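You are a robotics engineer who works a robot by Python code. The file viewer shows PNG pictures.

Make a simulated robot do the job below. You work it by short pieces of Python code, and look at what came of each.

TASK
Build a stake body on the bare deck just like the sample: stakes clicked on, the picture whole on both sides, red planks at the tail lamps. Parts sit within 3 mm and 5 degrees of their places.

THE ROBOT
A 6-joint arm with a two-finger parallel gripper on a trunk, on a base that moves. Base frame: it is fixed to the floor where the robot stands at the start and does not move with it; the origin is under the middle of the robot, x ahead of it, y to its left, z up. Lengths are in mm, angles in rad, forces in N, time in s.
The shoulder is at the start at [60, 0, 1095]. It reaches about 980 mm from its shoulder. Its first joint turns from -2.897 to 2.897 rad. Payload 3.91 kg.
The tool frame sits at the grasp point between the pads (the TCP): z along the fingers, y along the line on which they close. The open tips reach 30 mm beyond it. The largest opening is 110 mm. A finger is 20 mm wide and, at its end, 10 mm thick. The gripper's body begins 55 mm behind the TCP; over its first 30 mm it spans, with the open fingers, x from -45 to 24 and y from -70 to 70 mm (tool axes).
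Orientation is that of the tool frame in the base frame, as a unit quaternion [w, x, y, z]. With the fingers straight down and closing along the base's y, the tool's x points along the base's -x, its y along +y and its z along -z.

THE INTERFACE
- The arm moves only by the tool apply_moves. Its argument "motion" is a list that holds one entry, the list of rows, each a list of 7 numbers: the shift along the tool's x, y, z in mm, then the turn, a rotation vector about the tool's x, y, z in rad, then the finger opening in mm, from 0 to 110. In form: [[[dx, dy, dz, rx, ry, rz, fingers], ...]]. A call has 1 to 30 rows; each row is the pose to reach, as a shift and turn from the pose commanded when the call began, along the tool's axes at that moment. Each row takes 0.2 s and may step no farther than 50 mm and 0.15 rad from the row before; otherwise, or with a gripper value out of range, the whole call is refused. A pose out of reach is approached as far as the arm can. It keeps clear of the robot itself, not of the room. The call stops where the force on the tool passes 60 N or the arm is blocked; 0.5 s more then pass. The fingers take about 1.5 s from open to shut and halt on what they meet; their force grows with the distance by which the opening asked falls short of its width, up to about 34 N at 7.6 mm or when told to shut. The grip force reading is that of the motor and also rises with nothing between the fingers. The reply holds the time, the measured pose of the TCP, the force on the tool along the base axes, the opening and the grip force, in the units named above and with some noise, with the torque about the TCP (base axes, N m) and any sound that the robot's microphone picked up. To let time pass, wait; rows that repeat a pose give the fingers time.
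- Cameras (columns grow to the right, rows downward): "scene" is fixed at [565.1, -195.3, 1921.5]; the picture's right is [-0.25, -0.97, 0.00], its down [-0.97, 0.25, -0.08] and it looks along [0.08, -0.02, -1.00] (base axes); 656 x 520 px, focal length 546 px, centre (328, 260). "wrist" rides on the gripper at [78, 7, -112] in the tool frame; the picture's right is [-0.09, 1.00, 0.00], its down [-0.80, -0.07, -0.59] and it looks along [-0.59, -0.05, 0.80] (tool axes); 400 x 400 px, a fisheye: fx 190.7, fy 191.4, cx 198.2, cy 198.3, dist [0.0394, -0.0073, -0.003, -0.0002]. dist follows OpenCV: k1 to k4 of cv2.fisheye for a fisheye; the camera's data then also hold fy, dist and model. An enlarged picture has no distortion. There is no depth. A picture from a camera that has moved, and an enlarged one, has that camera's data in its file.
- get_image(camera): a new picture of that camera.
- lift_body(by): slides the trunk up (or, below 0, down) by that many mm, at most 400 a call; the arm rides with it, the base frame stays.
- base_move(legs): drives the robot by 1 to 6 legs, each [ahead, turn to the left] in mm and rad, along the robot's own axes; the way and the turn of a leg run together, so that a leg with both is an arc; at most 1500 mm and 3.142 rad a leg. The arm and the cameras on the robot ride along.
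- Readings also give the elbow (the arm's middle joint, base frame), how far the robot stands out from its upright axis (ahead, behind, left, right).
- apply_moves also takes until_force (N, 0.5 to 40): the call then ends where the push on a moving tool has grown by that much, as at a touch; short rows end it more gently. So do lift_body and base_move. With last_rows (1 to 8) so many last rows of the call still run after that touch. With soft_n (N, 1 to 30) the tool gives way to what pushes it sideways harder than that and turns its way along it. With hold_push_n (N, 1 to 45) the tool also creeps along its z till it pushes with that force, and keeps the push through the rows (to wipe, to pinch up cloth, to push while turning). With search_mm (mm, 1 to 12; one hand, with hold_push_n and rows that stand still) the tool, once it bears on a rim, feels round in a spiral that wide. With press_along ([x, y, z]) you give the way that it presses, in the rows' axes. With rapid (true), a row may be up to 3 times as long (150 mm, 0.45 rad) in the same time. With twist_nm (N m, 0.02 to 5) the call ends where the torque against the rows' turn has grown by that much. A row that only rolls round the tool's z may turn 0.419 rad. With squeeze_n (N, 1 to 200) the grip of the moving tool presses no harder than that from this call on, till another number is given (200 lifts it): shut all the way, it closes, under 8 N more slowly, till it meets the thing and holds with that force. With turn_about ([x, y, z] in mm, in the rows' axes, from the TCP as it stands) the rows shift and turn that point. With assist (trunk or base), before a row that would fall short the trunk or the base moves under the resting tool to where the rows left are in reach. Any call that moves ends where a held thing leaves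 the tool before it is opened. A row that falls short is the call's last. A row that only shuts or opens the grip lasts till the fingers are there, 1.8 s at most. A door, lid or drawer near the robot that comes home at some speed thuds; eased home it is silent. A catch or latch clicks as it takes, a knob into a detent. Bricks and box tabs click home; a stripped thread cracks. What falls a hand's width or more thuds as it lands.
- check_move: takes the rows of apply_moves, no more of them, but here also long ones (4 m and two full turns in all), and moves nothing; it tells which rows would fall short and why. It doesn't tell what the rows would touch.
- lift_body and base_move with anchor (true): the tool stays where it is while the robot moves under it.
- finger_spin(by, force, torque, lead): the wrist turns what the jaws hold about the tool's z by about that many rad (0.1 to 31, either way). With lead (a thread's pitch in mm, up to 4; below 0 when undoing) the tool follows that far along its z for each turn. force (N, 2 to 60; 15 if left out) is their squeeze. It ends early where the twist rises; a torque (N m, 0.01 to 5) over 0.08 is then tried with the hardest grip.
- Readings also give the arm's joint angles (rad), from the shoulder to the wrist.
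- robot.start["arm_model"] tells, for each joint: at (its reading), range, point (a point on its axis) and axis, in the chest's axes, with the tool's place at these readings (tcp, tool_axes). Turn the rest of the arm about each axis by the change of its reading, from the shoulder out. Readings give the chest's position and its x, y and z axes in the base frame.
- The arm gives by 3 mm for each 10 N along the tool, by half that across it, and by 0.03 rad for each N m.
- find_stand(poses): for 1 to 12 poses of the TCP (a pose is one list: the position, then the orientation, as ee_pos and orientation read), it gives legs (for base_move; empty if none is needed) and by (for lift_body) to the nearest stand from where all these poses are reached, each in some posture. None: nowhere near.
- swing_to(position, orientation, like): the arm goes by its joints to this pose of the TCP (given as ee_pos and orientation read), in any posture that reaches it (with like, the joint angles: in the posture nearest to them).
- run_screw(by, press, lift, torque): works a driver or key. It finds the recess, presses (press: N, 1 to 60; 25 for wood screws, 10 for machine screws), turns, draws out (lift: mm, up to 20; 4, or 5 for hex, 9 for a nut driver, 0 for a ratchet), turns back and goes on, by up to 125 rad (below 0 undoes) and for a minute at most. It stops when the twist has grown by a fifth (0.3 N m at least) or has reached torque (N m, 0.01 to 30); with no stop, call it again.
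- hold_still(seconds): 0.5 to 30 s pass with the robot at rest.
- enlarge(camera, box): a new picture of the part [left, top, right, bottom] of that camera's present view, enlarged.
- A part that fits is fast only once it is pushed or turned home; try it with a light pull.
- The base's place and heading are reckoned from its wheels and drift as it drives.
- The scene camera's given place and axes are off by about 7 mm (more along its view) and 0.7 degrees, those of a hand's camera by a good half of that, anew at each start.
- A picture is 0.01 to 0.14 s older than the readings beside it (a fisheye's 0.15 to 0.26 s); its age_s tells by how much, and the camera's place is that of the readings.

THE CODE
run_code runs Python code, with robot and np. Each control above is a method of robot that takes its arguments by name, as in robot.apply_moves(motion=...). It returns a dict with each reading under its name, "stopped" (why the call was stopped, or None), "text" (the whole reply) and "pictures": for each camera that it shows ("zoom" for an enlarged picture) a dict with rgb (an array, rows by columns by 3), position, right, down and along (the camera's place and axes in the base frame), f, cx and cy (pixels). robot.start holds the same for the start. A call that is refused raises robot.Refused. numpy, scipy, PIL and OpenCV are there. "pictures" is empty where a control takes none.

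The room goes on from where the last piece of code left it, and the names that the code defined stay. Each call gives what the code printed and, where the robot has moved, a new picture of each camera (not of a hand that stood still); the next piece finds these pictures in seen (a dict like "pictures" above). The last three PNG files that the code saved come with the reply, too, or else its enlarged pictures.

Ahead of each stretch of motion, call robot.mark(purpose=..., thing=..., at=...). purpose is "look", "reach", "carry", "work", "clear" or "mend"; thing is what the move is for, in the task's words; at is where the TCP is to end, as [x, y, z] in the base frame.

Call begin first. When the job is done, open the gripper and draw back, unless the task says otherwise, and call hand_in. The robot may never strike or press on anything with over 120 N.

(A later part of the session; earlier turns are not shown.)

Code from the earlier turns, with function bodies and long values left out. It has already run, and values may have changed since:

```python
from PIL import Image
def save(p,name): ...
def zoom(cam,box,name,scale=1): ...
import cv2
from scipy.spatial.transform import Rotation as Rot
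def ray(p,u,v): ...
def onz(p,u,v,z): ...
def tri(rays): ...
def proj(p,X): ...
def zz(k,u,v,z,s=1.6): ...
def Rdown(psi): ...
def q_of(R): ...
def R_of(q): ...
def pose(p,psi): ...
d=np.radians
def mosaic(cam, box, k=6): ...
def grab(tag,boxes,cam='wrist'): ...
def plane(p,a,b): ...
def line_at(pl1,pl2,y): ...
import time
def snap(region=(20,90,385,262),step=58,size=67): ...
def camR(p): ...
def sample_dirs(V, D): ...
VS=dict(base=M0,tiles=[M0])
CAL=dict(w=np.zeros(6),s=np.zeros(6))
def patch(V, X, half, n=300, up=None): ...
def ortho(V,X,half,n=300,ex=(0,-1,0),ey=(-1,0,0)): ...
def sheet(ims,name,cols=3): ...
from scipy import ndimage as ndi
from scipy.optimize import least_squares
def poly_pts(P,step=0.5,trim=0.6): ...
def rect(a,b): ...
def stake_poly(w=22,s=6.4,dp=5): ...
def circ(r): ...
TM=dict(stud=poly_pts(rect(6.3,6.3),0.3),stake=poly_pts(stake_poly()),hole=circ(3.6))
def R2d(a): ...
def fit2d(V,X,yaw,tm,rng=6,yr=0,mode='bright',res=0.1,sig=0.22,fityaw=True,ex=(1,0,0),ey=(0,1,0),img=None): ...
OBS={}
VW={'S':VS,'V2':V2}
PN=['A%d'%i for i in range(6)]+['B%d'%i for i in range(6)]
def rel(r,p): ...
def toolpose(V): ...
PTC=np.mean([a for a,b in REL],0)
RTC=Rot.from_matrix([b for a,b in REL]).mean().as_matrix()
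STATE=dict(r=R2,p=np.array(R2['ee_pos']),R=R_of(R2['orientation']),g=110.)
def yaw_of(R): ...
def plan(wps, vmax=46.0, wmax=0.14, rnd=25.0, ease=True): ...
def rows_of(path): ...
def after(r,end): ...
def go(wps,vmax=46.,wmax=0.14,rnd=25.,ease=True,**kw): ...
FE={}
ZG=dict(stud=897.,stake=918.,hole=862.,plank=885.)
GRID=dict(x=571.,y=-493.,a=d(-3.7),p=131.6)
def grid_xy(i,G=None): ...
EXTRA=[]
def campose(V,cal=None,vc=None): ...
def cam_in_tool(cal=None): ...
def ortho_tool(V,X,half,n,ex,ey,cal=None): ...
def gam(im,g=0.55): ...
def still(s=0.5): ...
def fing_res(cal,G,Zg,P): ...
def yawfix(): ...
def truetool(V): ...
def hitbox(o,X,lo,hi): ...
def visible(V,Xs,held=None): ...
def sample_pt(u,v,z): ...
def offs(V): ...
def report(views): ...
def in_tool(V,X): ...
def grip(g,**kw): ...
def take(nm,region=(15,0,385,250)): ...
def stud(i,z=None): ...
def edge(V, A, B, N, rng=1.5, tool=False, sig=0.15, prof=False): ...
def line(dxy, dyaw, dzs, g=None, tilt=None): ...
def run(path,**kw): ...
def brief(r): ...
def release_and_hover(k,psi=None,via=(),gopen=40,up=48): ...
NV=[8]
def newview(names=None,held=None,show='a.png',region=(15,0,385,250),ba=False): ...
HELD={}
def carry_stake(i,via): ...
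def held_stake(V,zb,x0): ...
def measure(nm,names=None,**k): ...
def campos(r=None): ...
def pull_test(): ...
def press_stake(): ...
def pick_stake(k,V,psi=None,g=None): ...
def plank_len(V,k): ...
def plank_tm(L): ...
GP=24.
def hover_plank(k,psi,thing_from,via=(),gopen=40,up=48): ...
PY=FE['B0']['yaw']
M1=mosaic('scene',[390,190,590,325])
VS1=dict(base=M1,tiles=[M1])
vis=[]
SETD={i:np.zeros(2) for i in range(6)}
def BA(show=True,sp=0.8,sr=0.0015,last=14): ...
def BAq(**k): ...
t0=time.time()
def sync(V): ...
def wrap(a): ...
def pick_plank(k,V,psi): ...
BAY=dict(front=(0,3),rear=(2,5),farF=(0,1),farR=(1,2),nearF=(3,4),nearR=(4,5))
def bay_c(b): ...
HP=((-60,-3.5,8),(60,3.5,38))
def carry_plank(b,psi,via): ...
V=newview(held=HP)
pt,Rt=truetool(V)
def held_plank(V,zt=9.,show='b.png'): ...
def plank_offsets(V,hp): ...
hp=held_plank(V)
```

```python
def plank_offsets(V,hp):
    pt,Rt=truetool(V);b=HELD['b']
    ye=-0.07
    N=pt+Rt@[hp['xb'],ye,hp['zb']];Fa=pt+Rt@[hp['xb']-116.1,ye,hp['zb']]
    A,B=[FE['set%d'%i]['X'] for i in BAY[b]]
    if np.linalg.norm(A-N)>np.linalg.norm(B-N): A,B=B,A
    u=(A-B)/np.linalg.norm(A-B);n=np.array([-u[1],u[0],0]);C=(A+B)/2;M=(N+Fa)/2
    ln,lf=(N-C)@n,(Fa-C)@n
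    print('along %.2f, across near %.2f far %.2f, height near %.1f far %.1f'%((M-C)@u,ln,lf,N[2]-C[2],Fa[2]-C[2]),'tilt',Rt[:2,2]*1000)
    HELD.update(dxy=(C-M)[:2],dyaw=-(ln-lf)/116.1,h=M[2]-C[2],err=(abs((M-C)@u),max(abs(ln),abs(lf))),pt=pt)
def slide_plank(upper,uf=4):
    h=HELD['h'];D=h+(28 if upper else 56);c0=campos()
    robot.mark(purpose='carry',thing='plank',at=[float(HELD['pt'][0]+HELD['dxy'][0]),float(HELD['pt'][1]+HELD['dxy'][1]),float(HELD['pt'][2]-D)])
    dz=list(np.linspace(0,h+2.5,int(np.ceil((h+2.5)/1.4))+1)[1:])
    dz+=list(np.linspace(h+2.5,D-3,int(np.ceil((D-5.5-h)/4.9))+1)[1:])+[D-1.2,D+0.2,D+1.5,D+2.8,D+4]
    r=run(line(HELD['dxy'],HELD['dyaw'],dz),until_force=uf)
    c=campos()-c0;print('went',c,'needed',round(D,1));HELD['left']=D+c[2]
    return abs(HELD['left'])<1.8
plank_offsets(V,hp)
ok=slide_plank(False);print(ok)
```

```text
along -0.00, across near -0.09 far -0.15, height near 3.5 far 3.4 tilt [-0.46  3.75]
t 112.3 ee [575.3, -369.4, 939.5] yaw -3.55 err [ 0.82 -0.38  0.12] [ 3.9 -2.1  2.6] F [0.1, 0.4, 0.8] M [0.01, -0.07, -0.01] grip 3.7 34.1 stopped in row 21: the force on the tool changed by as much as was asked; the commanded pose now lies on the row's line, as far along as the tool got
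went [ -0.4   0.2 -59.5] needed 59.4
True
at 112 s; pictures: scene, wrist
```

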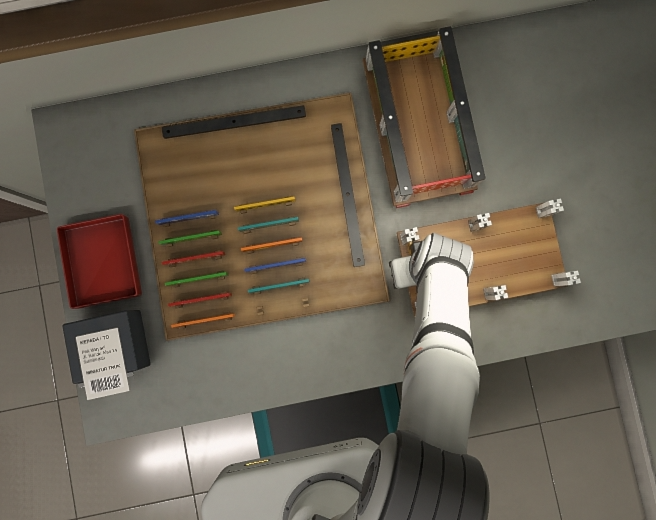

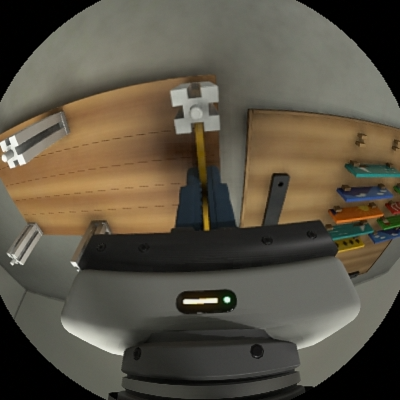

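```python
def hover_plank(k,psi,via=(),thing_from='plank'):
    X=FE[k]['X'];p0=STATE['p'].copy()
    robot.mark(purpose='clear',thing=thing_from,at=[float(p0[0]),float(p0[1]),1015.])
    grip(GP)
    robot.mark(purpose='reach',thing='plank',at=[float(X[0]),float(X[1]),float(X[2]+9)])
    r=go([([p0[0],p0[1],1022],None,GP)]+list(via)+[(X+[0,0,85],psi,GP),(X+[0,0,43],psi,GP)],rnd=18);still()
    return newview()
V=hover_plank('A1',PY,via=[([595,-230,1020],d(28),GP)])
```

```text
t 112.8 ee [575.4, -369.3, 939.3] yaw -3.55 err [ 0.92 -0.28 -0.08] [ 3.9 -2.1  2.6] F [1.2, 0.4, -0.1] M [0.0, 0.0, 0.01] grip 23.7 0.1 mean force: [-0.01, 0.39, 0.03]
t 116.3 ee [630.2, 33.9, 926.5] yaw 85.06 err [-0.08 -0.28  1.62] [1.5 1.4 1.5] F [0.4, 0.4, -0.8] M [-0.04, 0.01, -0.01] grip 23.7 0.1
t 116.8 ee [630.2, 33.7, 926.7] yaw 85.06 err [-0.08 -0.48  1.82] [ 2.8 -0.1  1.5] F [-0.4, 0.7, -0.9] M [-0.01, 0.01, 0.01] grip 23.7 0.1 mean force: [0.41, -0.1, 0.07]
  A1 [-1.05  1.31] dyaw -0.13 grow -0.04 score 5.9 
  A3 [-1.57  1.04] dyaw -0.02 grow -0.13 score 5.5 
  A4 [-2.08  1.33] dyaw -0.01 grow -0.05 score 5.7 
  A5 [-2.5   1.08] dyaw 0.01 grow -0.11 score 5.4 
residuals {'A1': 0.06, 'A3': 0.11, 'A4': 0.12, 'A5': 0.08}
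view fix [ 0.6  -1.43  0.93] [-0.38 -1.45  0.06]
at 117 s; pictures: scene, wrist, a.png
```

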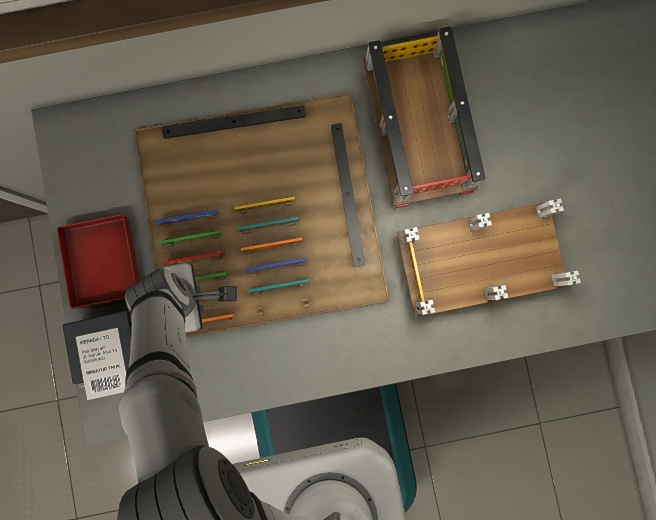

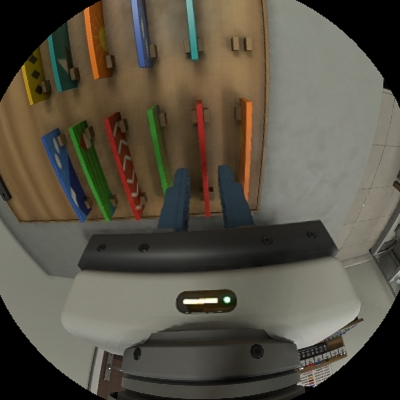

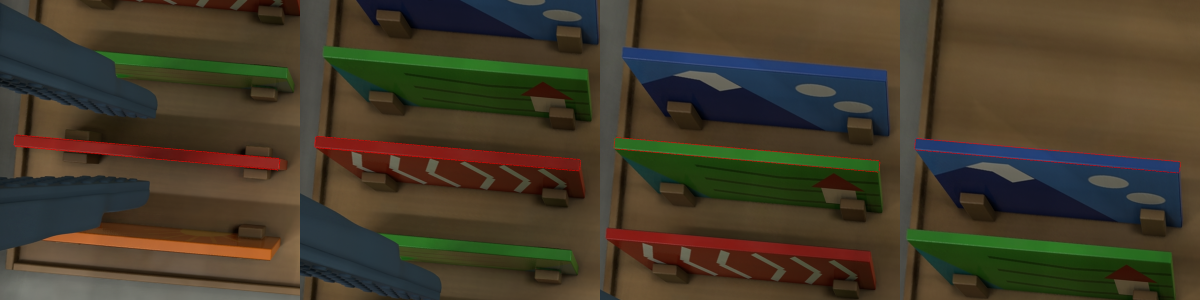

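```python
def look_plank():
    V=newview(held=HP,show=None);hp=held_plank(V);plank_offsets(V,hp);return V
pick_plank('A1',V,PY)
carry_plank('rear',GRID['a'],[([600,-260,1024],d(42),0)])
V=look_plank()
```

```text
t 117.7 ee [629.7, 35.3, 891.8] yaw 85.06 err [0.55 1.29 0.93] [ 2.8 -0.1  1.3] F [-0.3, 0.6, -0.1] M [-0.02, 0.0, 0.01] grip 15.9 0.1
t 118.5 ee [629.4, 35.3, 891.5] yaw 85.06 err [0.25 1.29 0.63] [ 2.8 -0.1  1.3] F [-0.8, 0.9, -0.2] M [-0.01, 0.01, -0.01] grip 3.6 33.8 mean force: [0.18, -0.23, -0.05]
t 122.6 ee [557.1, -627.4, 999.0] yaw -3.78 err [-0.68  1.05 -1.27] [ 2.2  5.9 -2.2] F [0.0, 0.4, -0.4] M [-0.02, 0.02, -0.02] grip 3.6 34.2
t 123.1 ee [557.1, -627.2, 999.2] yaw -3.55 err [-0.68  1.25 -1.07] [2.2 5.9 1.8] F [-0.3, 0.8, 0.4] M [-0.01, -0.01, 0.01] grip 3.6 33.8 mean force: [0.04, 0.11, -0.05]
  set4 [ 0.71 -2.34] dyaw -0.23 grow -0.13 score 8.7 
  set5 [ 0.8  -0.73] dyaw -0.17 grow -0.12 score 6.5 
residuals {'set4': 0.05, 'set5': 0.02}
view fix [-0.79  0.58  1.48] [0.74 0.27 0.2 ]
top y [-0.04 -0.06 -0.06 -0.08] w [5.04 5.08 5.08 5.12] slope mrad -1.3 end top x 58.54 bottom x 58.54 y 0.28 w 5.60
along 0.75, across near -0.20 far -0.16, height near 2.2 far 1.7 tilt [-4.09  0.69]
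at 123 s; pictures: scene, wrist, b.png
```

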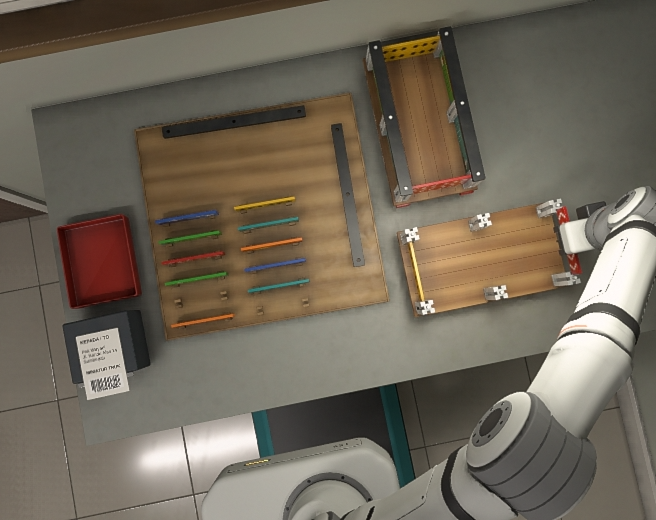

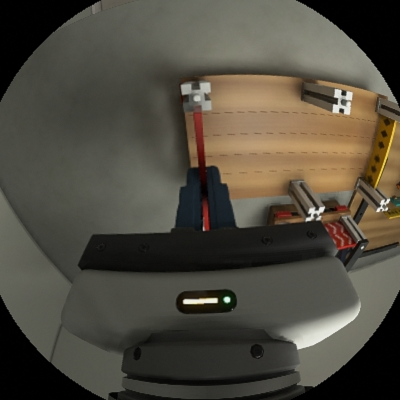

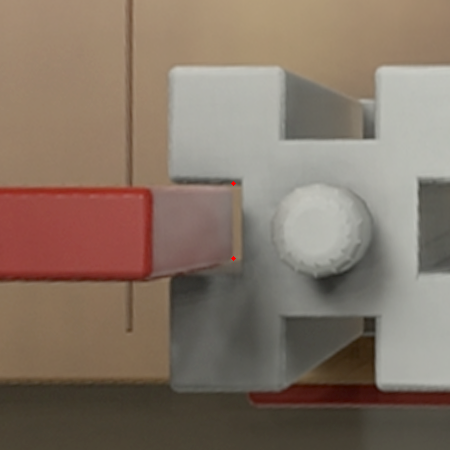

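```python
def newview(names=None,held=None,show='a.png',region=(15,0,385,250),ba=False):
    NV[0]+=1;nm='V%d'%NV[0];V=take(nm,region);measure(nm,names,held=held,show=show,rng=4)
    if any(v==nm for v,f in OBS): BAq(show=ba);print('view fix',V['vc'][:3],V['vc'][3:]*1000)
    else: print('NO FEATURES')
    return V
ok=slide_plank(False);print(ok)
if ok: V=hover_plank('A2',PY,via=[([610,-300,1020],d(40),GP)])
```

```text
t 127.2 ee [557.8, -627.9, 939.1] yaw -3.67 err [-0.72  0.78  0.77] [ 0.1  2.  -0.6] F [-1.1, 0.5, 2.7] M [0.01, -0.18, 0.01] grip 3.6 33.9
went [ -1.3  -0.5 -57.1] needed 57.9
True
t 128.0 ee [558.3, -628.4, 937.9] yaw -3.67 err [-0.22  0.28 -0.43] [ 0.   0.  -0.6] F [0.4, 0.1, 0.6] M [0.01, 0.0, 0.01] grip 23.9 0.0 mean force: [-0.15, -0.05, 1.29]
t 132.2 ee [671.5, 30.4, 925.5] yaw 84.73 err [ 1.48 -0.04  0.66] [ 5.8  2.6 -4.1] F [0.0, -0.2, 0.1] M [0.02, 0.02, 0.03] grip 23.9 0.0
t 132.7 ee [671.2, 30.1, 925.8] yaw 84.73 err [ 1.18 -0.34  0.96] [ 7.1  1.1 -4.1] F [-0.2, 0.7, 0.4] M [-0.05, 0.0, 0.0] grip 23.9 0.1 mean force: [-0.37, -0.24, -0.27]
  hole0 [1.5  0.67] dyaw 0.00 grow -0.16 score 7.0 
  A0 [0.34 2.1 ] dyaw 0.00 grow -0.33 score 6.6 
  A2 [0.78 1.96] dyaw -0.09 grow 0.07 score 5.5 
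  A4 [1.22 1.72] dyaw 0.00 grow -0.09 score 5.4 
  A5 [1.41 1.49] dyaw 0.05 grow -0.05 score 5.0 
residuals {'hole0': 0.23, 'A0': 0.02, 'A2': 0.05, 'A4': 0.07, 'A5': 0.03}
view fix [-0.54 -1.17 -0.77] [-0.53 -0.61  2.26]
at 133 s; pictures: scene, wrist, a.png
```

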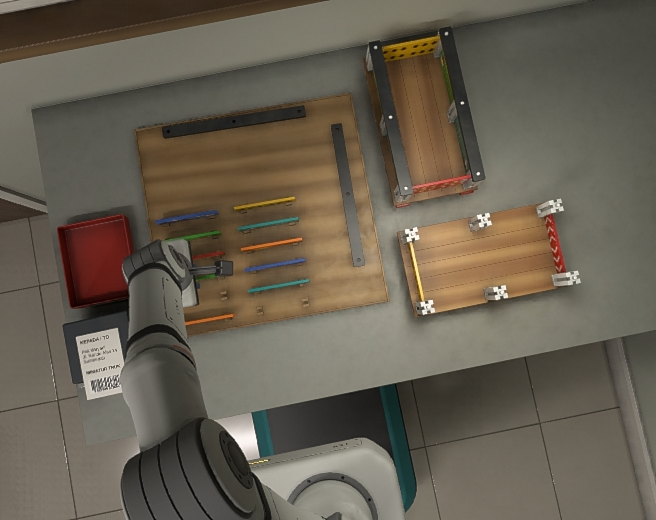

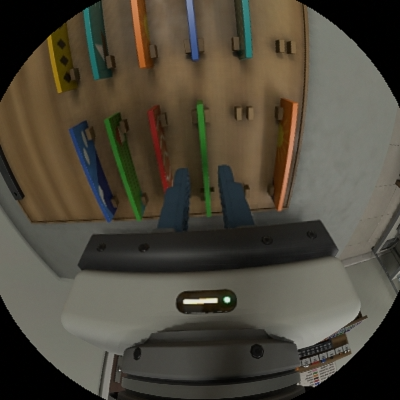

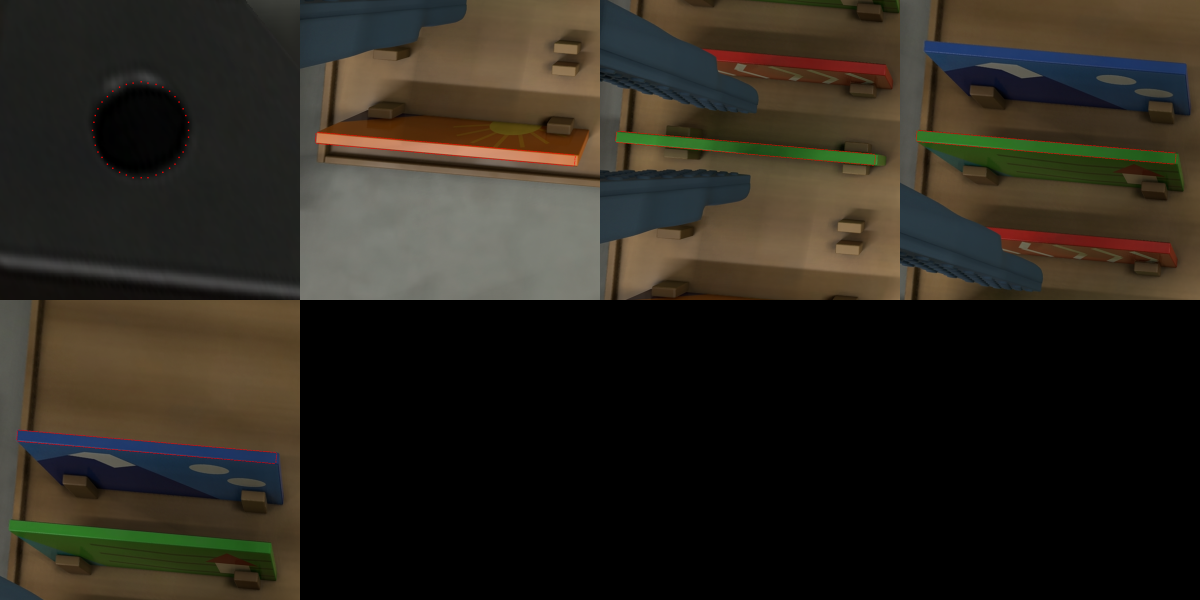

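```python
SY=GRID['a']+np.pi/2
pick_plank('A2',V,PY)
carry_plank('farF',SY,[([650,-240,1024],SY,0)])
V=look_plank()
def side_view(V,b,name,half=80):
    A,B=[FE['set%d'%i]['X'] for i in BAY[b]];u=(B-A)/130;n=np.array([-u[1],u[0],0]);C=(A+B)/2
    if (campose(V)[0]-C)@n<0: n=-n
    im=gam(ortho(V,C+2.5*n-[0,0,28],half,half*10,u,(0,0,-1)),0.7)[half*5-220:half*5+220].copy()
    for z in(-28,0,28):
        for x in(half*5-250,half*5,half*5+250): cv2.line(im,(x-12,220+z*5),(x+12,220+z*5),(255,255,255),1)
    if name: Image.fromarray(im).save(name)
    return im
```

```text
t 133.7 ee [669.2, 31.2, 891.4] yaw 85.22 err [ 1.09 -0.03  0.48] [8.6 2.5 1.3] F [-0.5, 0.6, 0.0] M [0.04, 0.02, -0.01] grip 15.7 0.1
t 134.5 ee [669.7, 31.3, 890.9] yaw 85.22 err [ 1.59  0.07 -0.02] [8.6 2.5 1.3] F [0.8, 0.1, -0.6] M [0.02, -0.06, -0.05] grip 3.9 34.3 mean force: [0.24, -0.19, 0.19]
t 137.9 ee [635.4, -438.3, 998.7] yaw 86.27 err [ 0.25 -0.38 -1.49] [-1.3  4.3 -1.3] F [0.0, 0.1, 0.0] M [-0.02, -0.02, -0.01] grip 3.9 33.6
t 138.4 ee [635.5, -438.2, 998.8] yaw 86.19 err [ 0.35 -0.28 -1.39] [-1.3  4.3 -2.8] F [-0.2, 0.1, -0.8] M [-0.01, -0.01, 0.0] grip 3.9 34.2 mean force: [-0.29, 0.03, -0.28]
  hole3 [-3.67 -4.18] dyaw 0.00 grow -0.00 score 2.1 REJ
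  hole4 [-3.38  4.26] dyaw -0.00 grow 0.15 score 3.4 REJ
  set4 [-1.1   1.89] dyaw -0.15 grow 0.03 score 7.4 
residuals {'set4': 0.03}
view fix [ 0.38 -1.41 -0.5 ] [-0.55 -0.41  0.38]
top y [-0.04 -0.04 -0.04 -0.04] w [5.12 5.12 5.2  5.2 ] slope mrad -0.0 end top x 58.98 bottom x 59.34 y -0.10 w 4.76
along 2.09, across near 0.98 far 1.34, height near 3.4 far 3.7 tilt [-1.28  2.53]
at 138 s; pictures: scene, wrist, b.png
```

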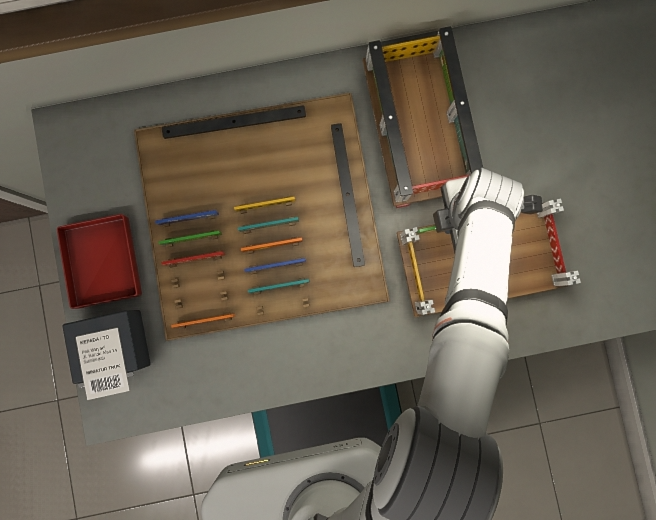

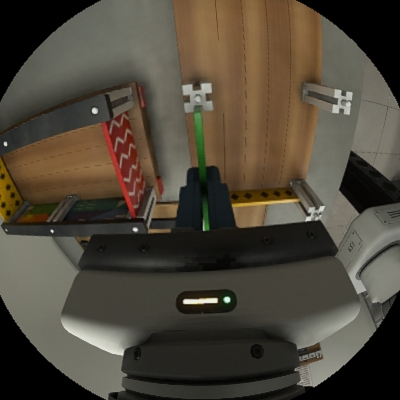

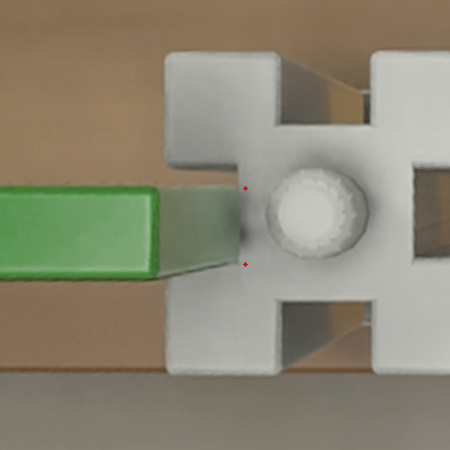

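```python
def measure_sets(nm,held=None,show=None):
    V=VW[nm];vis=[];o=campose(V)[0]
    for i in range(6):
        k='set%d'%i;F=FE[k]
        if not F['live']: continue
        C=[F['X']+np.r_[R2d(F['yaw'])@[a*8,b*8],0] for a in(-1,1) for b in(-1,1)]
        if sum(visible(V,c,held) for c in C)<4 or np.linalg.norm(F['X']-o)>330: continue
        f=fit2d(V,F['X'],F['yaw'],TM['stake'],rng=4);ok=f['score']>4.2 and abs(f['yaw']-F['yaw'])<0.02
        print(' ',k,(f['X']-F['X'])[:2],'dyaw %.2f grow %.2f score %.1f'%(np.degrees(f['yaw']-F['yaw']),f['grow'],f['score']),'' if ok else 'REJ')
        if ok: OBS[(nm,k)]=f
        vis.append(f['vis'])
    if show and vis: sheet(vis,show,4)
def visible(V,Xs,held=None):
    p,R=truetool(V);o,Rc=cam_in_tool();g=V['r']['grip_width']
    boxes=[((-45,-72,-200),(22,72,-55)),((-10.5,g/2-.5,-55),(10.5,g/2+15,3)),((-10.5,-g/2-15,-55),(10.5,-g/2+.5,3)),((-10.5,g/2-.5,3),(10.5,g/2+10.5,30.5)),((-10.5,-g/2-10.5,3),(10.5,-g/2+.5,30.5))]+([held] if held else [])
    for X in np.atleast_2d(Xs):
        Y=R.T@(X-p)
        if any(hitbox(o,Y,*b) for b in boxes): return False
        c=Rc.T@(Y-o)
        if c[2]<=0.05: return False
        if not any(4<t['cx']+t['f']*c[0]/c[2]<396 and 4<t['cy']+t['f']*c[1]/c[2]<396 and t['f']>350 for t in V['tiles']): return False
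    return True
HP=((-58,-2.5,9),(58,2.5,37))
def look_plank(new=True):
    if new: NV[0]+=1;take('V%d'%NV[0])
    nm='V%d'%NV[0];V=VW[nm]
    measure_sets(nm,HP,'a.png');BAq(show=False);print('view fix',V['vc'][:3],V['vc'][3:]*1000)
    hp=held_plank(V);hp['xb']=hp['xt'];plank_offsets(V,hp);HELD['hp']=hp;return V
V=look_plank(False)
side_view(V,'front','c.png');
```

```text
set1 [ 0.11 -0.09] dyaw -0.09 grow -0.03 score 8.0 
  set3 [0.14 0.24] dyaw -0.36 grow 0.09 score 8.0 
  set4 [-0.03  0.04] dyaw -0.19 grow -0.01 score 7.4 
residuals {'set4': 0.02, 'set1': 0.02, 'set3': 0.05}
view fix [ 0.27 -1.31 -0.65] [-0.62 -0.43  1.08]
top y [-0.04 -0.04 -0.04 -0.04] w [5.12 5.12 5.2  5.2 ] slope mrad -0.0 end top x 58.98 bottom x 59.34 y -0.10 w 4.76
along 1.65, across near 0.85 far 1.12, height near 3.3 far 3.5 tilt [-1.26  2.45]
at 138 s; pictures: a.png, b.png, c.png
```

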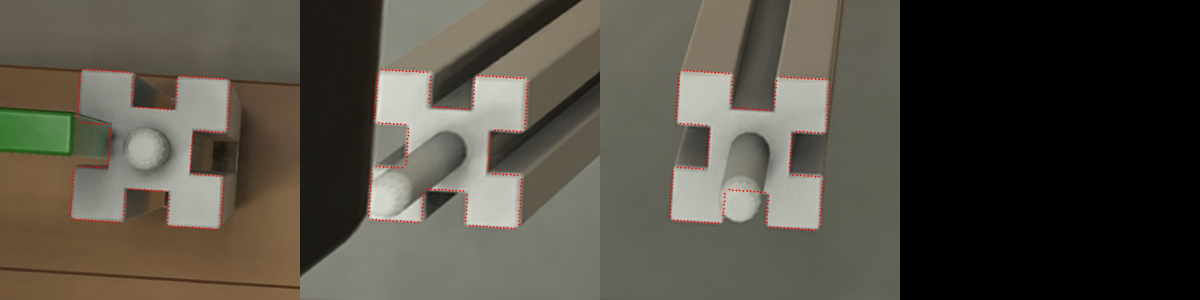

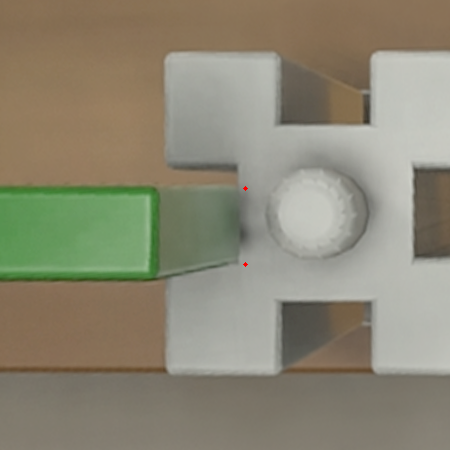

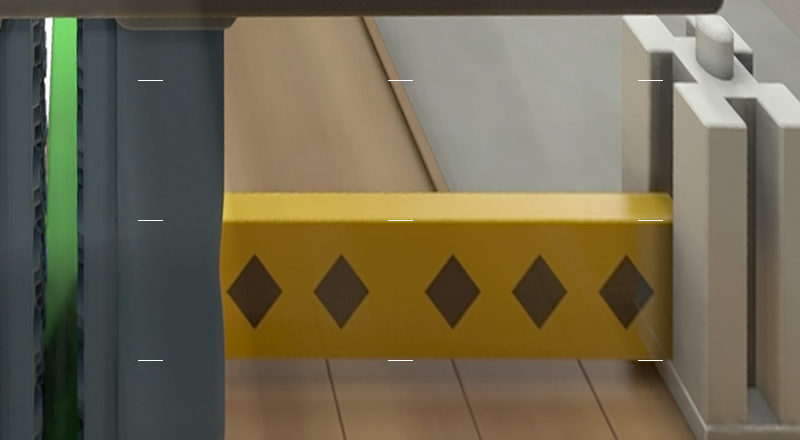

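```python
def nudge():
    dz=max(HELD['h']-2.2,0)
    r=run(line(HELD['dxy'],HELD['dyaw'],[dz]));still();return look_plank()
V=nudge()
```

```text
t 138.9 ee [634.5, -437.4, 998.8] yaw 86.19 err [ 0.22 -1.19 -0.18] [-1.3  4.3 -5.1] F [0.3, 0.2, 0.4] M [0.01, 0.0, 0.01] grip 3.9 34.1
t 139.4 ee [634.7, -437.7, 998.9] yaw 86.19 err [ 0.42 -1.49 -0.08] [-1.3  4.3 -5.1] F [0.0, -0.7, 0.6] M [0.04, -0.03, -0.03] grip 3.9 33.8 mean force: [0.09, 0.04, -0.52]
  set1 [0.78 1.24] dyaw -0.13 grow -0.04 score 8.2 
  set3 [0.73 1.33] dyaw -0.33 grow 0.09 score 8.0 
  set4 [0.63 1.25] dyaw -0.13 grow -0.00 score 7.4 
residuals {'set1': 0.02, 'set3': 0.03, 'set4': 0.03}
view fix [-0.66 -1.05 -0.12] [-0.18  0.29  0.23]
top y [ 0.   -0.02 -0.02  0.  ] w [5.12 5.16 5.16 5.2 ] slope mrad -0.0 end top x 58.90 bottom x 59.02 y -0.42 w 5.64
along 0.06, across near -0.81 far -0.59, height near 1.9 far 2.0 tilt [-2.49  1.36]
at 139 s; pictures: scene, wrist, a.png, b.png
```

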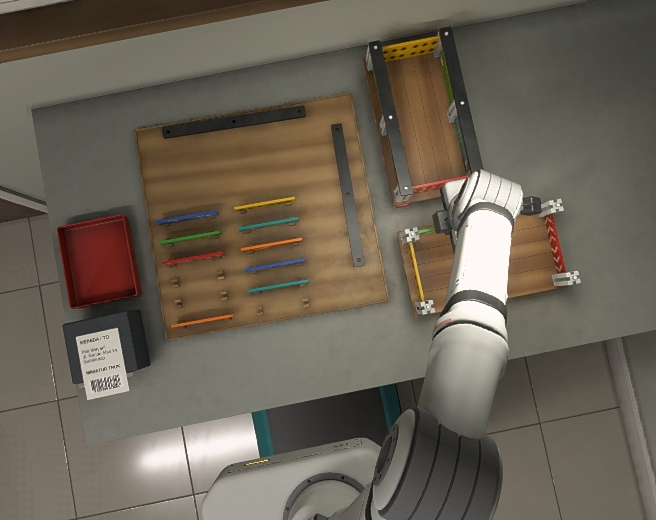

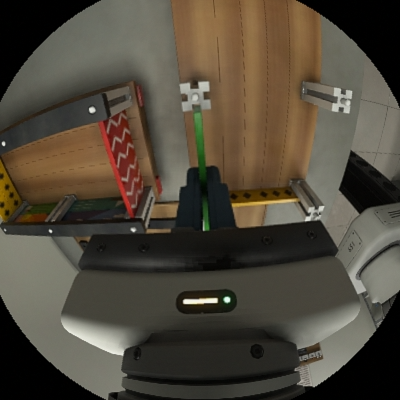

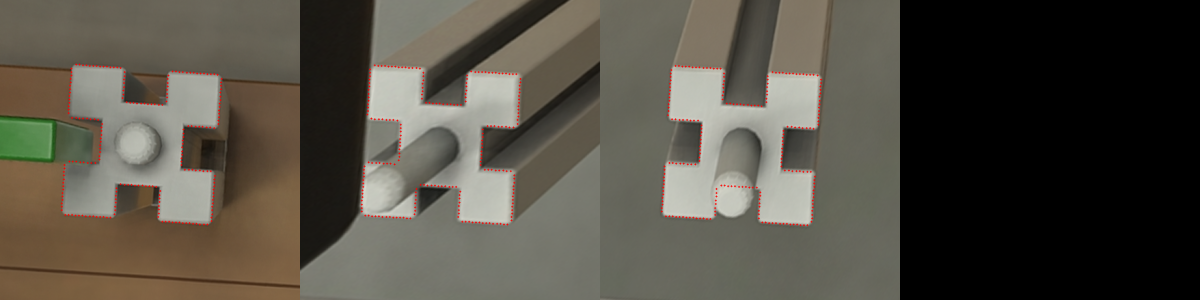

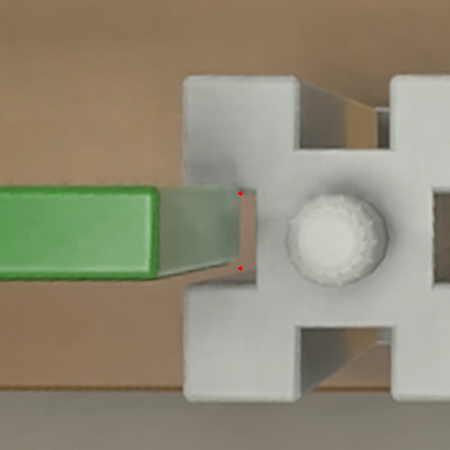

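```python
HELD['dxy']*=0.75
ok=slide_plank(False,3);print(ok)
```

```text
t 143.1 ee [635.8, -435.8, 949.4] yaw 86.27 err [ 1.    0.4  -0.08] [ 0.1  2.8 -5.5] F [-0.6, -0.6, -0.4] M [-0.03, -0.04, 0.02] grip 3.9 34.1 stopped in row 16: the force on the tool changed by as much as was asked; the commanded pose now lies on the row's line, as far along as the tool got
went [  0.7   0.7 -51. ] needed 58.0
False
at 143 s; pictures: scene, wrist
```

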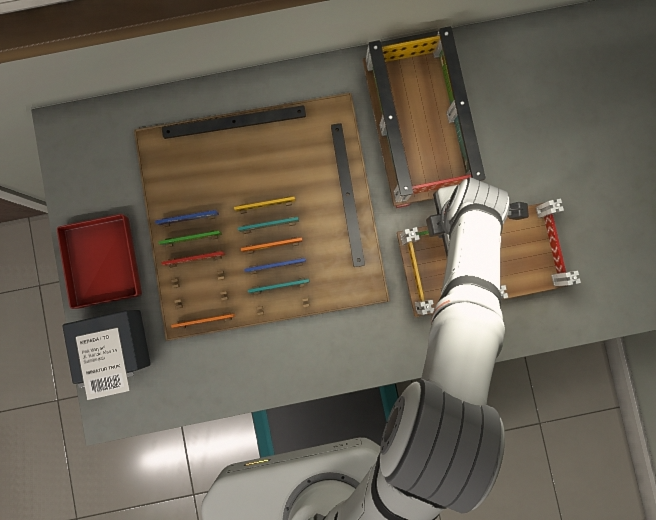

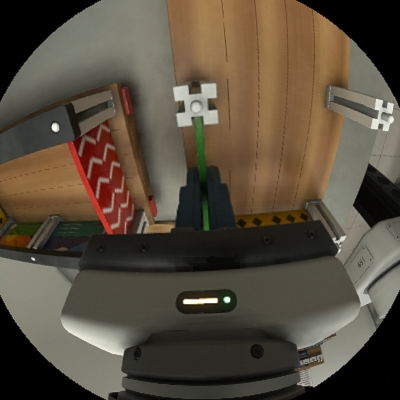

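```python
V=look_plank()
```

```text
set1 [0.3  1.07] dyaw 0.07 grow -0.18 score 8.3 
residuals {'set1': 0.01}
view fix [-0.27 -0.89 -0.12] [-0.26  0.09  0.01]
top y [0.1  0.1  0.08 0.24] w [4.84 4.92 4.96 4.64] slope mrad 4.4 end top x 59.06 bottom x 59.42 y 0.32 w 6.08
along -0.62, across near 0.21 far 0.53, height near -49.2 far -49.0 tilt [-2.86  1.4 ]
at 143 s; pictures: a.png, b.png
```

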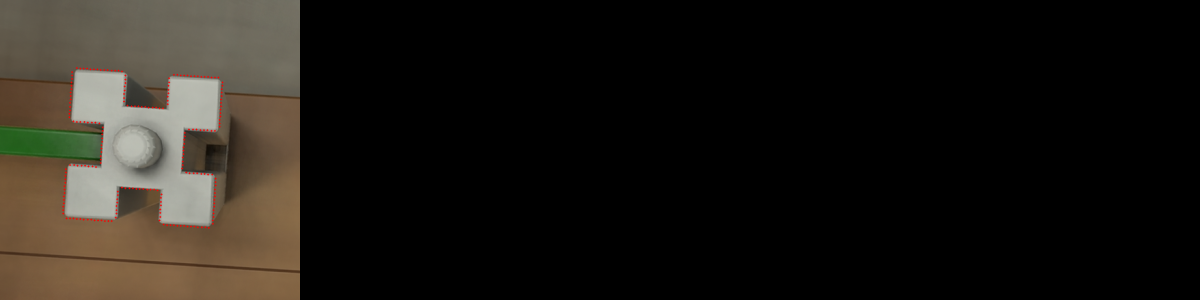

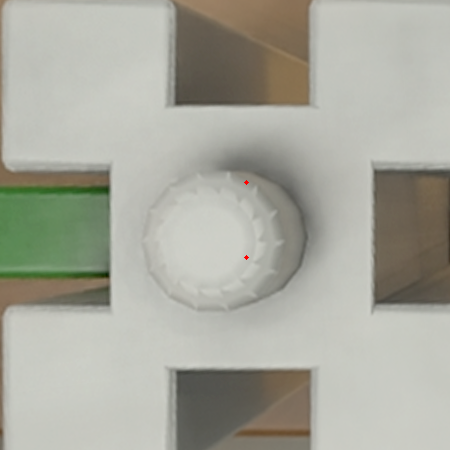

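```python
c0=campos()
r=run(line(HELD['dxy']*0.6,0,[2,4,5.5,7,8.3,9.6,11,12]),until_force=6)
c=campos()-c0;print(c)
if abs(c[2]+7)<1.8: V=hover_plank('A4',PY,via=[([690,-230,1020],PY,GP)])
```

```text
t 144.8 ee [634.8, -436.7, 939.2] yaw 86.27 err [ 0.25 -0.14  1.72] [ 5.7  2.7 -5.5] F [-0.8, -0.9, 4.9] M [0.29, 0.01, 0.01] grip 3.9 33.9
[-1.4 -0.1 -9.2]
at 145 s; pictures: scene, wrist
```

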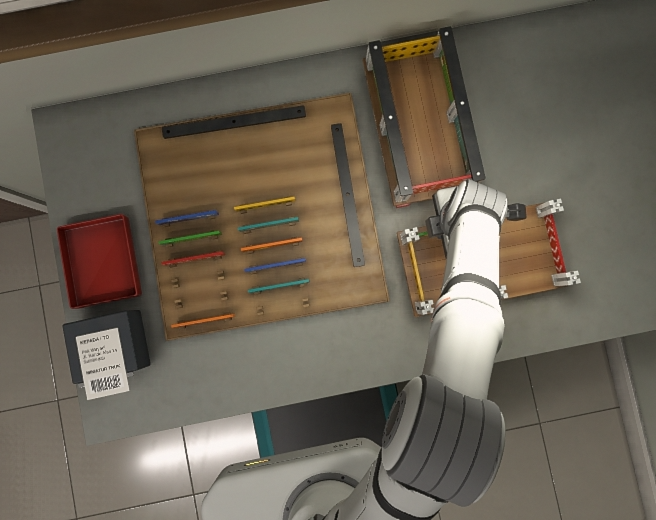

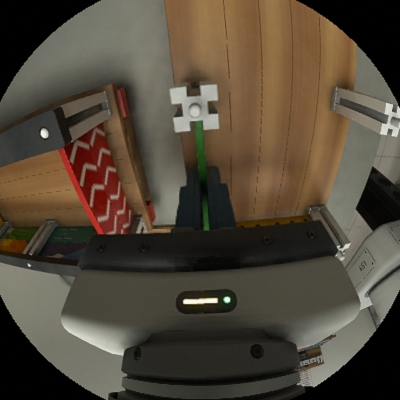

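```python
V=hover_plank('A4',PY,via=[([690,-230,1020],PY,GP)])
```

```text
t 146.1 ee [635.1, -436.7, 938.9] yaw 86.27 err [ 0.55 -0.14  1.42] [10.   3.9 -5.5] F [-0.7, 0.3, 1.1] M [0.01, 0.0, -0.02] grip 23.8 0.1 mean force: [-0.29, 0.02, 0.25]
t 149.5 ee [748.9, 23.9, 925.0] yaw 84.89 err [-0.69  0.15 -0.19] [ 5.7 -0.2 -1.3] F [-0.4, -0.4, -0.4] M [0.0, 0.0, 0.0] grip 23.8 0.1
t 150.0 ee [748.8, 24.0, 925.0] yaw 84.89 err [-0.79  0.25 -0.19] [ 5.7 -0.2 -1.3] F [0.1, -0.3, -0.4] M [-0.03, 0.01, 0.01] grip 23.8 0.1 mean force: [-0.18, -0.36, -0.14]
  hole0 [1.12 0.79] dyaw 0.00 grow -0.12 score 7.5 
  A0 [-0.05  1.62] dyaw -0.06 grow -0.23 score 6.3 
  A4 [0.29 0.95] dyaw -0.16 grow 0.01 score 5.7 
residuals {'hole0': 0.07, 'A0': 0.14, 'A4': 0.1}
view fix [-0.12 -0.69 -0.39] [-0.51  0.27  1.62]
at 150 s; pictures: scene, wrist, a.png
```

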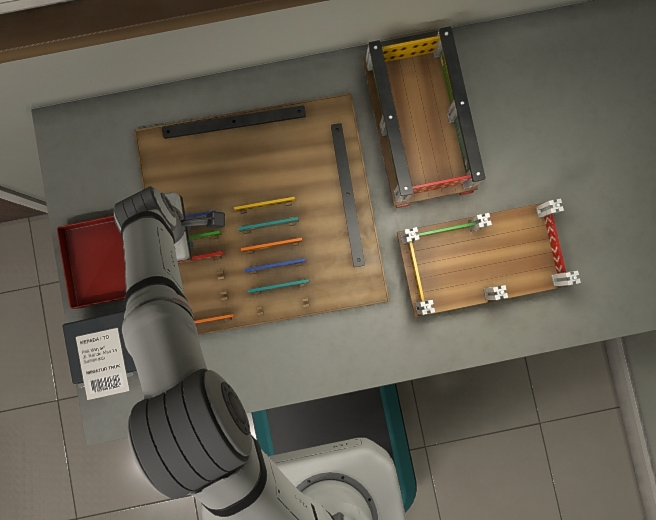

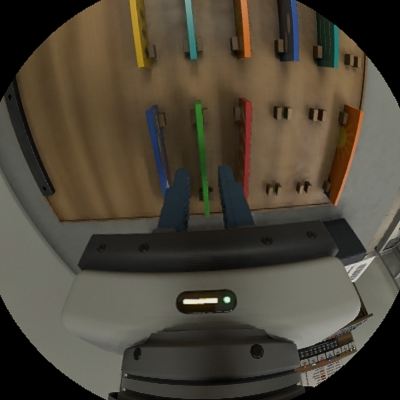

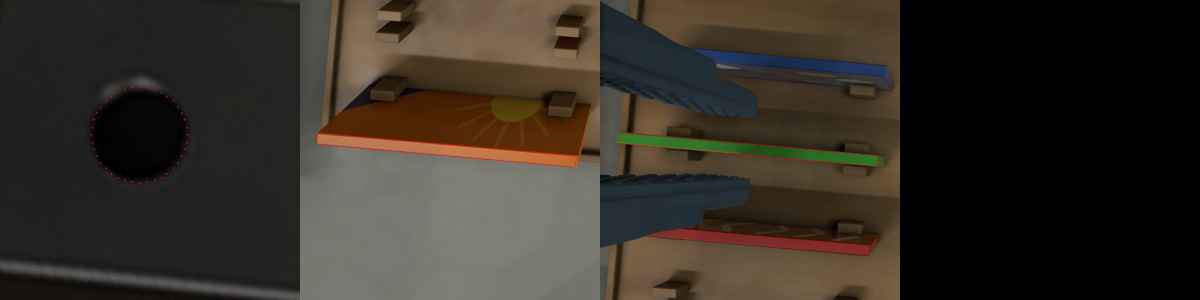

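```python
def sync(V):
    pt,Rt=truetool(V);STATE['p']=np.r_[STATE['p'][:2],pt[2]]
    e=(Rot.from_matrix(Rt)*STATE['R'].inv()).as_rotvec();print('true-cmd',pt-STATE['p'],e*1000)
    STATE['R']=Rot.from_rotvec(np.r_[e[:2]*0.4,0])*STATE['R']
def pick_plank(k,V,psi):
    assert ('V%d'%NV[0],k) in OBS,'plank not seen'
    sync(V);X=FE[k]['X']+[0,0,9];pt,Rt=truetool(V);dl=X-pt
    robot.mark(purpose='reach',thing='plank',at=[float(x) for x in X])
    Rn=Rdown(yaw_of(STATE['R'])+0.7*wrap(psi-yaw_of(Rt)))
    r=go([(STATE['p']+[dl[0],dl[1],-8],Rn,16),(STATE['p']+dl,Rn,16)],vmax=22,rnd=4)
    if r['stopped']: raise RuntimeError('stopped')
    r=grip(0);FE[k]['live']=False
    assert 3<r['grip_width']<6.5
def carry_plank(b,psi,via,psi_up=None):
    T=bay_c(b)+[0,0,37+4.5];p0=STATE['p'].copy()
    robot.mark(purpose='carry',thing='plank',at=[float(T[0]),float(T[1]),float(T[2]-32)])
    r=go([(p0+[0,0,60],None,0)]+list(via)+[(T+[0,0,26],psi,0),(T,psi,0)],rnd=14);still()
    HELD.update(b=b,psi=psi)
pick_plank('A4',V,PY)
carry_plank('nearF',SY-np.pi,[([630,-200,1024],d(-4),0)])
V=look_plank()
side_view(V,'farF','c.png');
```

```text
true-cmd [0.61 0.65 0.  ] [ 4.17 -1.15 -1.09]
t 151.0 ee [748.0, 23.5, 892.4] yaw 84.89 err [-0.96  0.35  1.17] [ 5.7 -0.2 -2.1] F [0.0, 0.6, -0.1] M [0.01, 0.0, 0.0] grip 16.6 0.1
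t 151.7 ee [748.2, 23.5, 891.9] yaw 84.89 err [-0.76  0.35  0.67] [ 5.7 -0.2 -2.1] F [0.3, -0.3, -0.6] M [0.0, 0.03, 0.02] grip 3.9 33.7 mean force: [-0.34, 0.01, 0.03]
t 157.4 ee [505.7, -430.3, 1002.1] yaw -93.65 err [ 0.39 -0.94  1.02] [ 5.7 -0.2  0. ] F [0.4, -0.1, -0.2] M [0.01, 0.04, 0.0] grip 3.9 34.3
t 157.9 ee [506.1, -430.5, 1002.1] yaw -93.57 err [ 0.79 -1.14  1.02] [5.7 2.6 1.5] F [-0.6, -0.9, -0.7] M [0.02, -0.01, 0.0] grip 3.9 33.7 mean force: [0.21, 0.04, -0.03]
  set0 [-1.51 -0.15] dyaw 0.22 grow 0.08 score 9.7 
  set1 [-1.22 -0.85] dyaw 0.03 grow 0.10 score 8.4 
  set3 [-2.03 -0.34] dyaw -0.12 grow -0.00 score 8.6 
residuals {'set0': 0.04, 'set1': 0.06, 'set3': 0.04}
view fix [ 1.74  0.1  -0.58] [ 0.53 -0.41 -0.94]
top y [0.08 0.08 0.06 0.06] w [5.12 5.12 5.16 5.16] slope mrad -0.9 end top x 58.02 bottom x 58.02 y 0.34 w 5.16
along 0.17, across near -0.44 far -0.54, height near 5.0 far 4.7 tilt [-1.55  2.71]
at 158 s; pictures: scene, wrist, a.png, b.png, c.png
```

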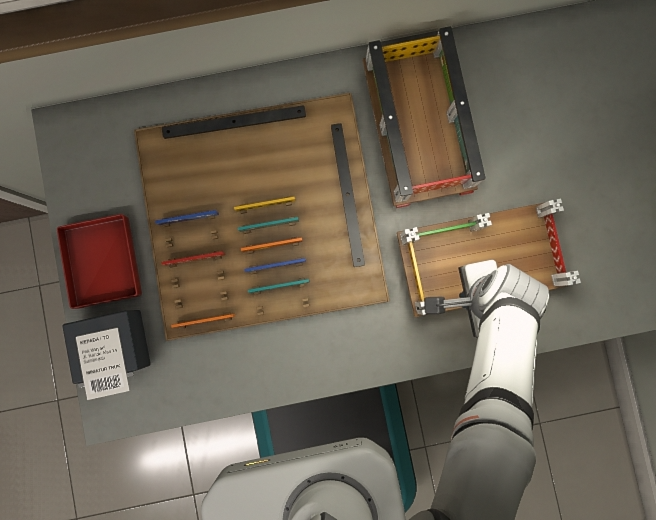

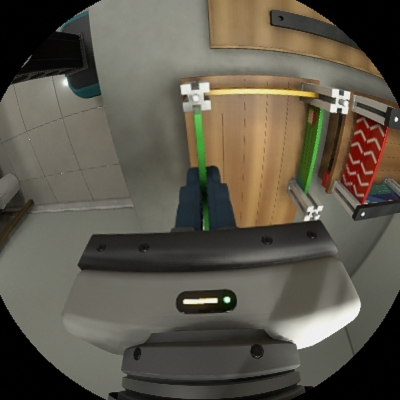

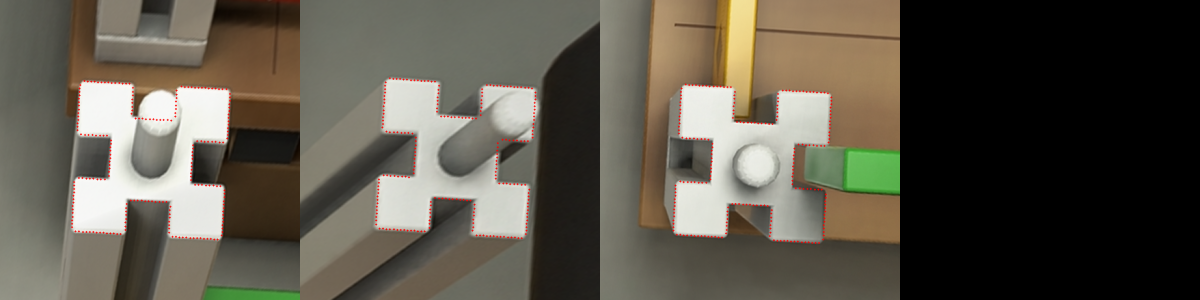

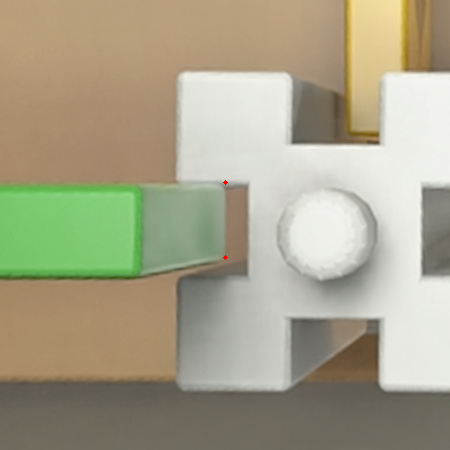

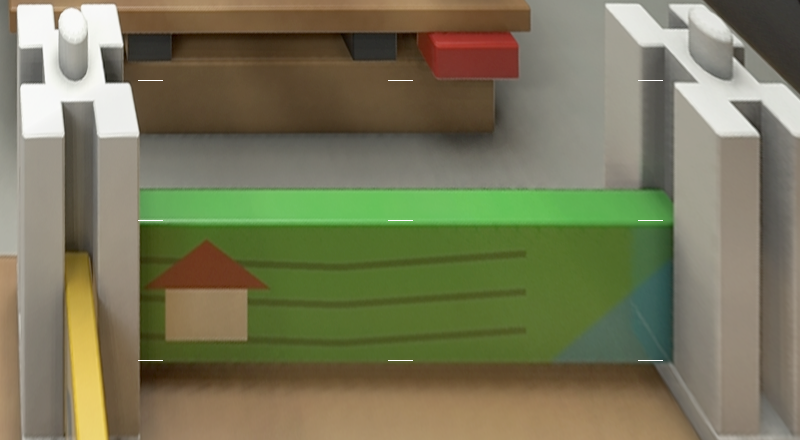

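```python
def plank_offsets(V,hp):
    pt,Rt=truetool(V);b=HELD['b']
    ye=float(np.clip(hp['ytop']-hp['slope']*20,-0.3,0.3))
    N=pt+Rt@[hp['xb'],ye,hp['zb']];Fa=pt+Rt@[hp['xb']-116.1,ye,hp['zb']]
    A,B=[FE['set%d'%i]['X'] for i in BAY[b]]
    if np.linalg.norm(A-N)>np.linalg.norm(B-N): A,B=B,A
    u=(A-B)/np.linalg.norm(A-B);n=np.array([-u[1],u[0],0]);C=(A+B)/2;M=(N+Fa)/2
    ln,lf=(N-C)@n,(Fa-C)@n
    print('along %.2f, across near %.2f far %.2f, height near %.1f far %.1f'%((M-C)@u,ln,lf,N[2]-C[2],Fa[2]-C[2]),'tilt',Rt[:2,2]*1000)
    HELD.update(dxy=(C-M)[:2],dyaw=-(ln-lf)/116.1,h=M[2]-C[2],err=(abs((M-C)@u),max(abs(ln),abs(lf))),pt=pt)
def slide_plank(upper,uf=4.5,gain=0.9):
    h=HELD['h'];D=h+(28 if upper else 56);c0=campos()
    robot.mark(purpose='carry',thing='plank',at=[float(HELD['pt'][0]+HELD['dxy'][0]),float(HELD['pt'][1]+HELD['dxy'][1]),float(HELD['pt'][2]-D)])
    dz=list(np.linspace(0,h+2.5,int(np.ceil((h+2.5)/1.4))+1)[1:])
    dz+=list(np.linspace(h+2.5,D-3,int(np.ceil((D-5.5-h)/4.9))+1)[1:])+[D-1.2,D+0.2,D+1.5,D+2.8,D+4]
    r=run(line(HELD['dxy']*gain,HELD['dyaw']*gain,dz),until_force=uf)
    c=campos()-c0;print('went',c,'needed',round(D,1));HELD['left']=D+c[2]
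    return abs(HELD['left'])<2.6
plank_offsets(V,HELD['hp'])
ok=slide_plank(False);print(ok)
if ok: V=hover_plank('B1',PY-np.pi,via=[([555,-290,1020],PY-np.pi,GP)])
```

```text
along 0.17, across near -0.58 far -0.68, height near 5.0 far 4.7 tilt [-1.55  2.71]
t 162.9 ee [503.9, -430.1, 940.7] yaw -93.56 err [-0.83 -0.63  1.02] [2.9 2.7 2.3] F [-0.2, 0.2, 1.2] M [-0.08, 0.01, 0.02] grip 3.9 34.0 stopped in row 22: the force on the tool changed by as much as was asked; the commanded pose now lies on the row's line, as far along as the tool got
went [ -1.1   0.  -62.1] needed 60.9
True
t 163.6 ee [504.0, -430.1, 940.4] yaw -93.56 err [-0.73 -0.63  0.72] [2.9 2.7 2.3] F [0.5, 0.2, -0.8] M [-0.03, 0.01, -0.03] grip 24.1 0.0 mean force: [-0.24, -0.19, 0.4]
t 166.5 ee [616.2, -116.7, 925.7] yaw -94.94 err [-0.51 -0.12  0.36] [ 1.4 -1.5  1.5] F [0.0, -0.2, 0.7] M [0.03, -0.03, 0.0] grip 24.1 0.0
t 167.0 ee [616.2, -116.6, 926.0] yaw -94.94 err [-0.51 -0.02  0.66] [ 4.2 -1.6  1.5] F [0.5, -0.3, 0.4] M [0.02, -0.02, 0.02] grip 24.1 0.0 mean force: [0.22, -0.3, -0.11]
  B1 [-3.09 -0.37] dyaw 0.06 grow 0.03 score 6.1 
  B3 [-3.18 -0.13] dyaw 0.09 grow -0.19 score 6.3 
  B4 [-3.13  0.32] dyaw 0.08 grow -0.12 score 6.5 
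  B5 [-3.41  0.4 ] dyaw 0.10 grow 0.01 score 6.5 
residuals {'B1': 0.08, 'B3': 0.11, 'B4': 0.14, 'B5': 0.1}
view fix [2.65 0.14 0.04] [-0.02 -1.95 -1.56]
at 167 s; pictures: scene, wrist, a.png
```

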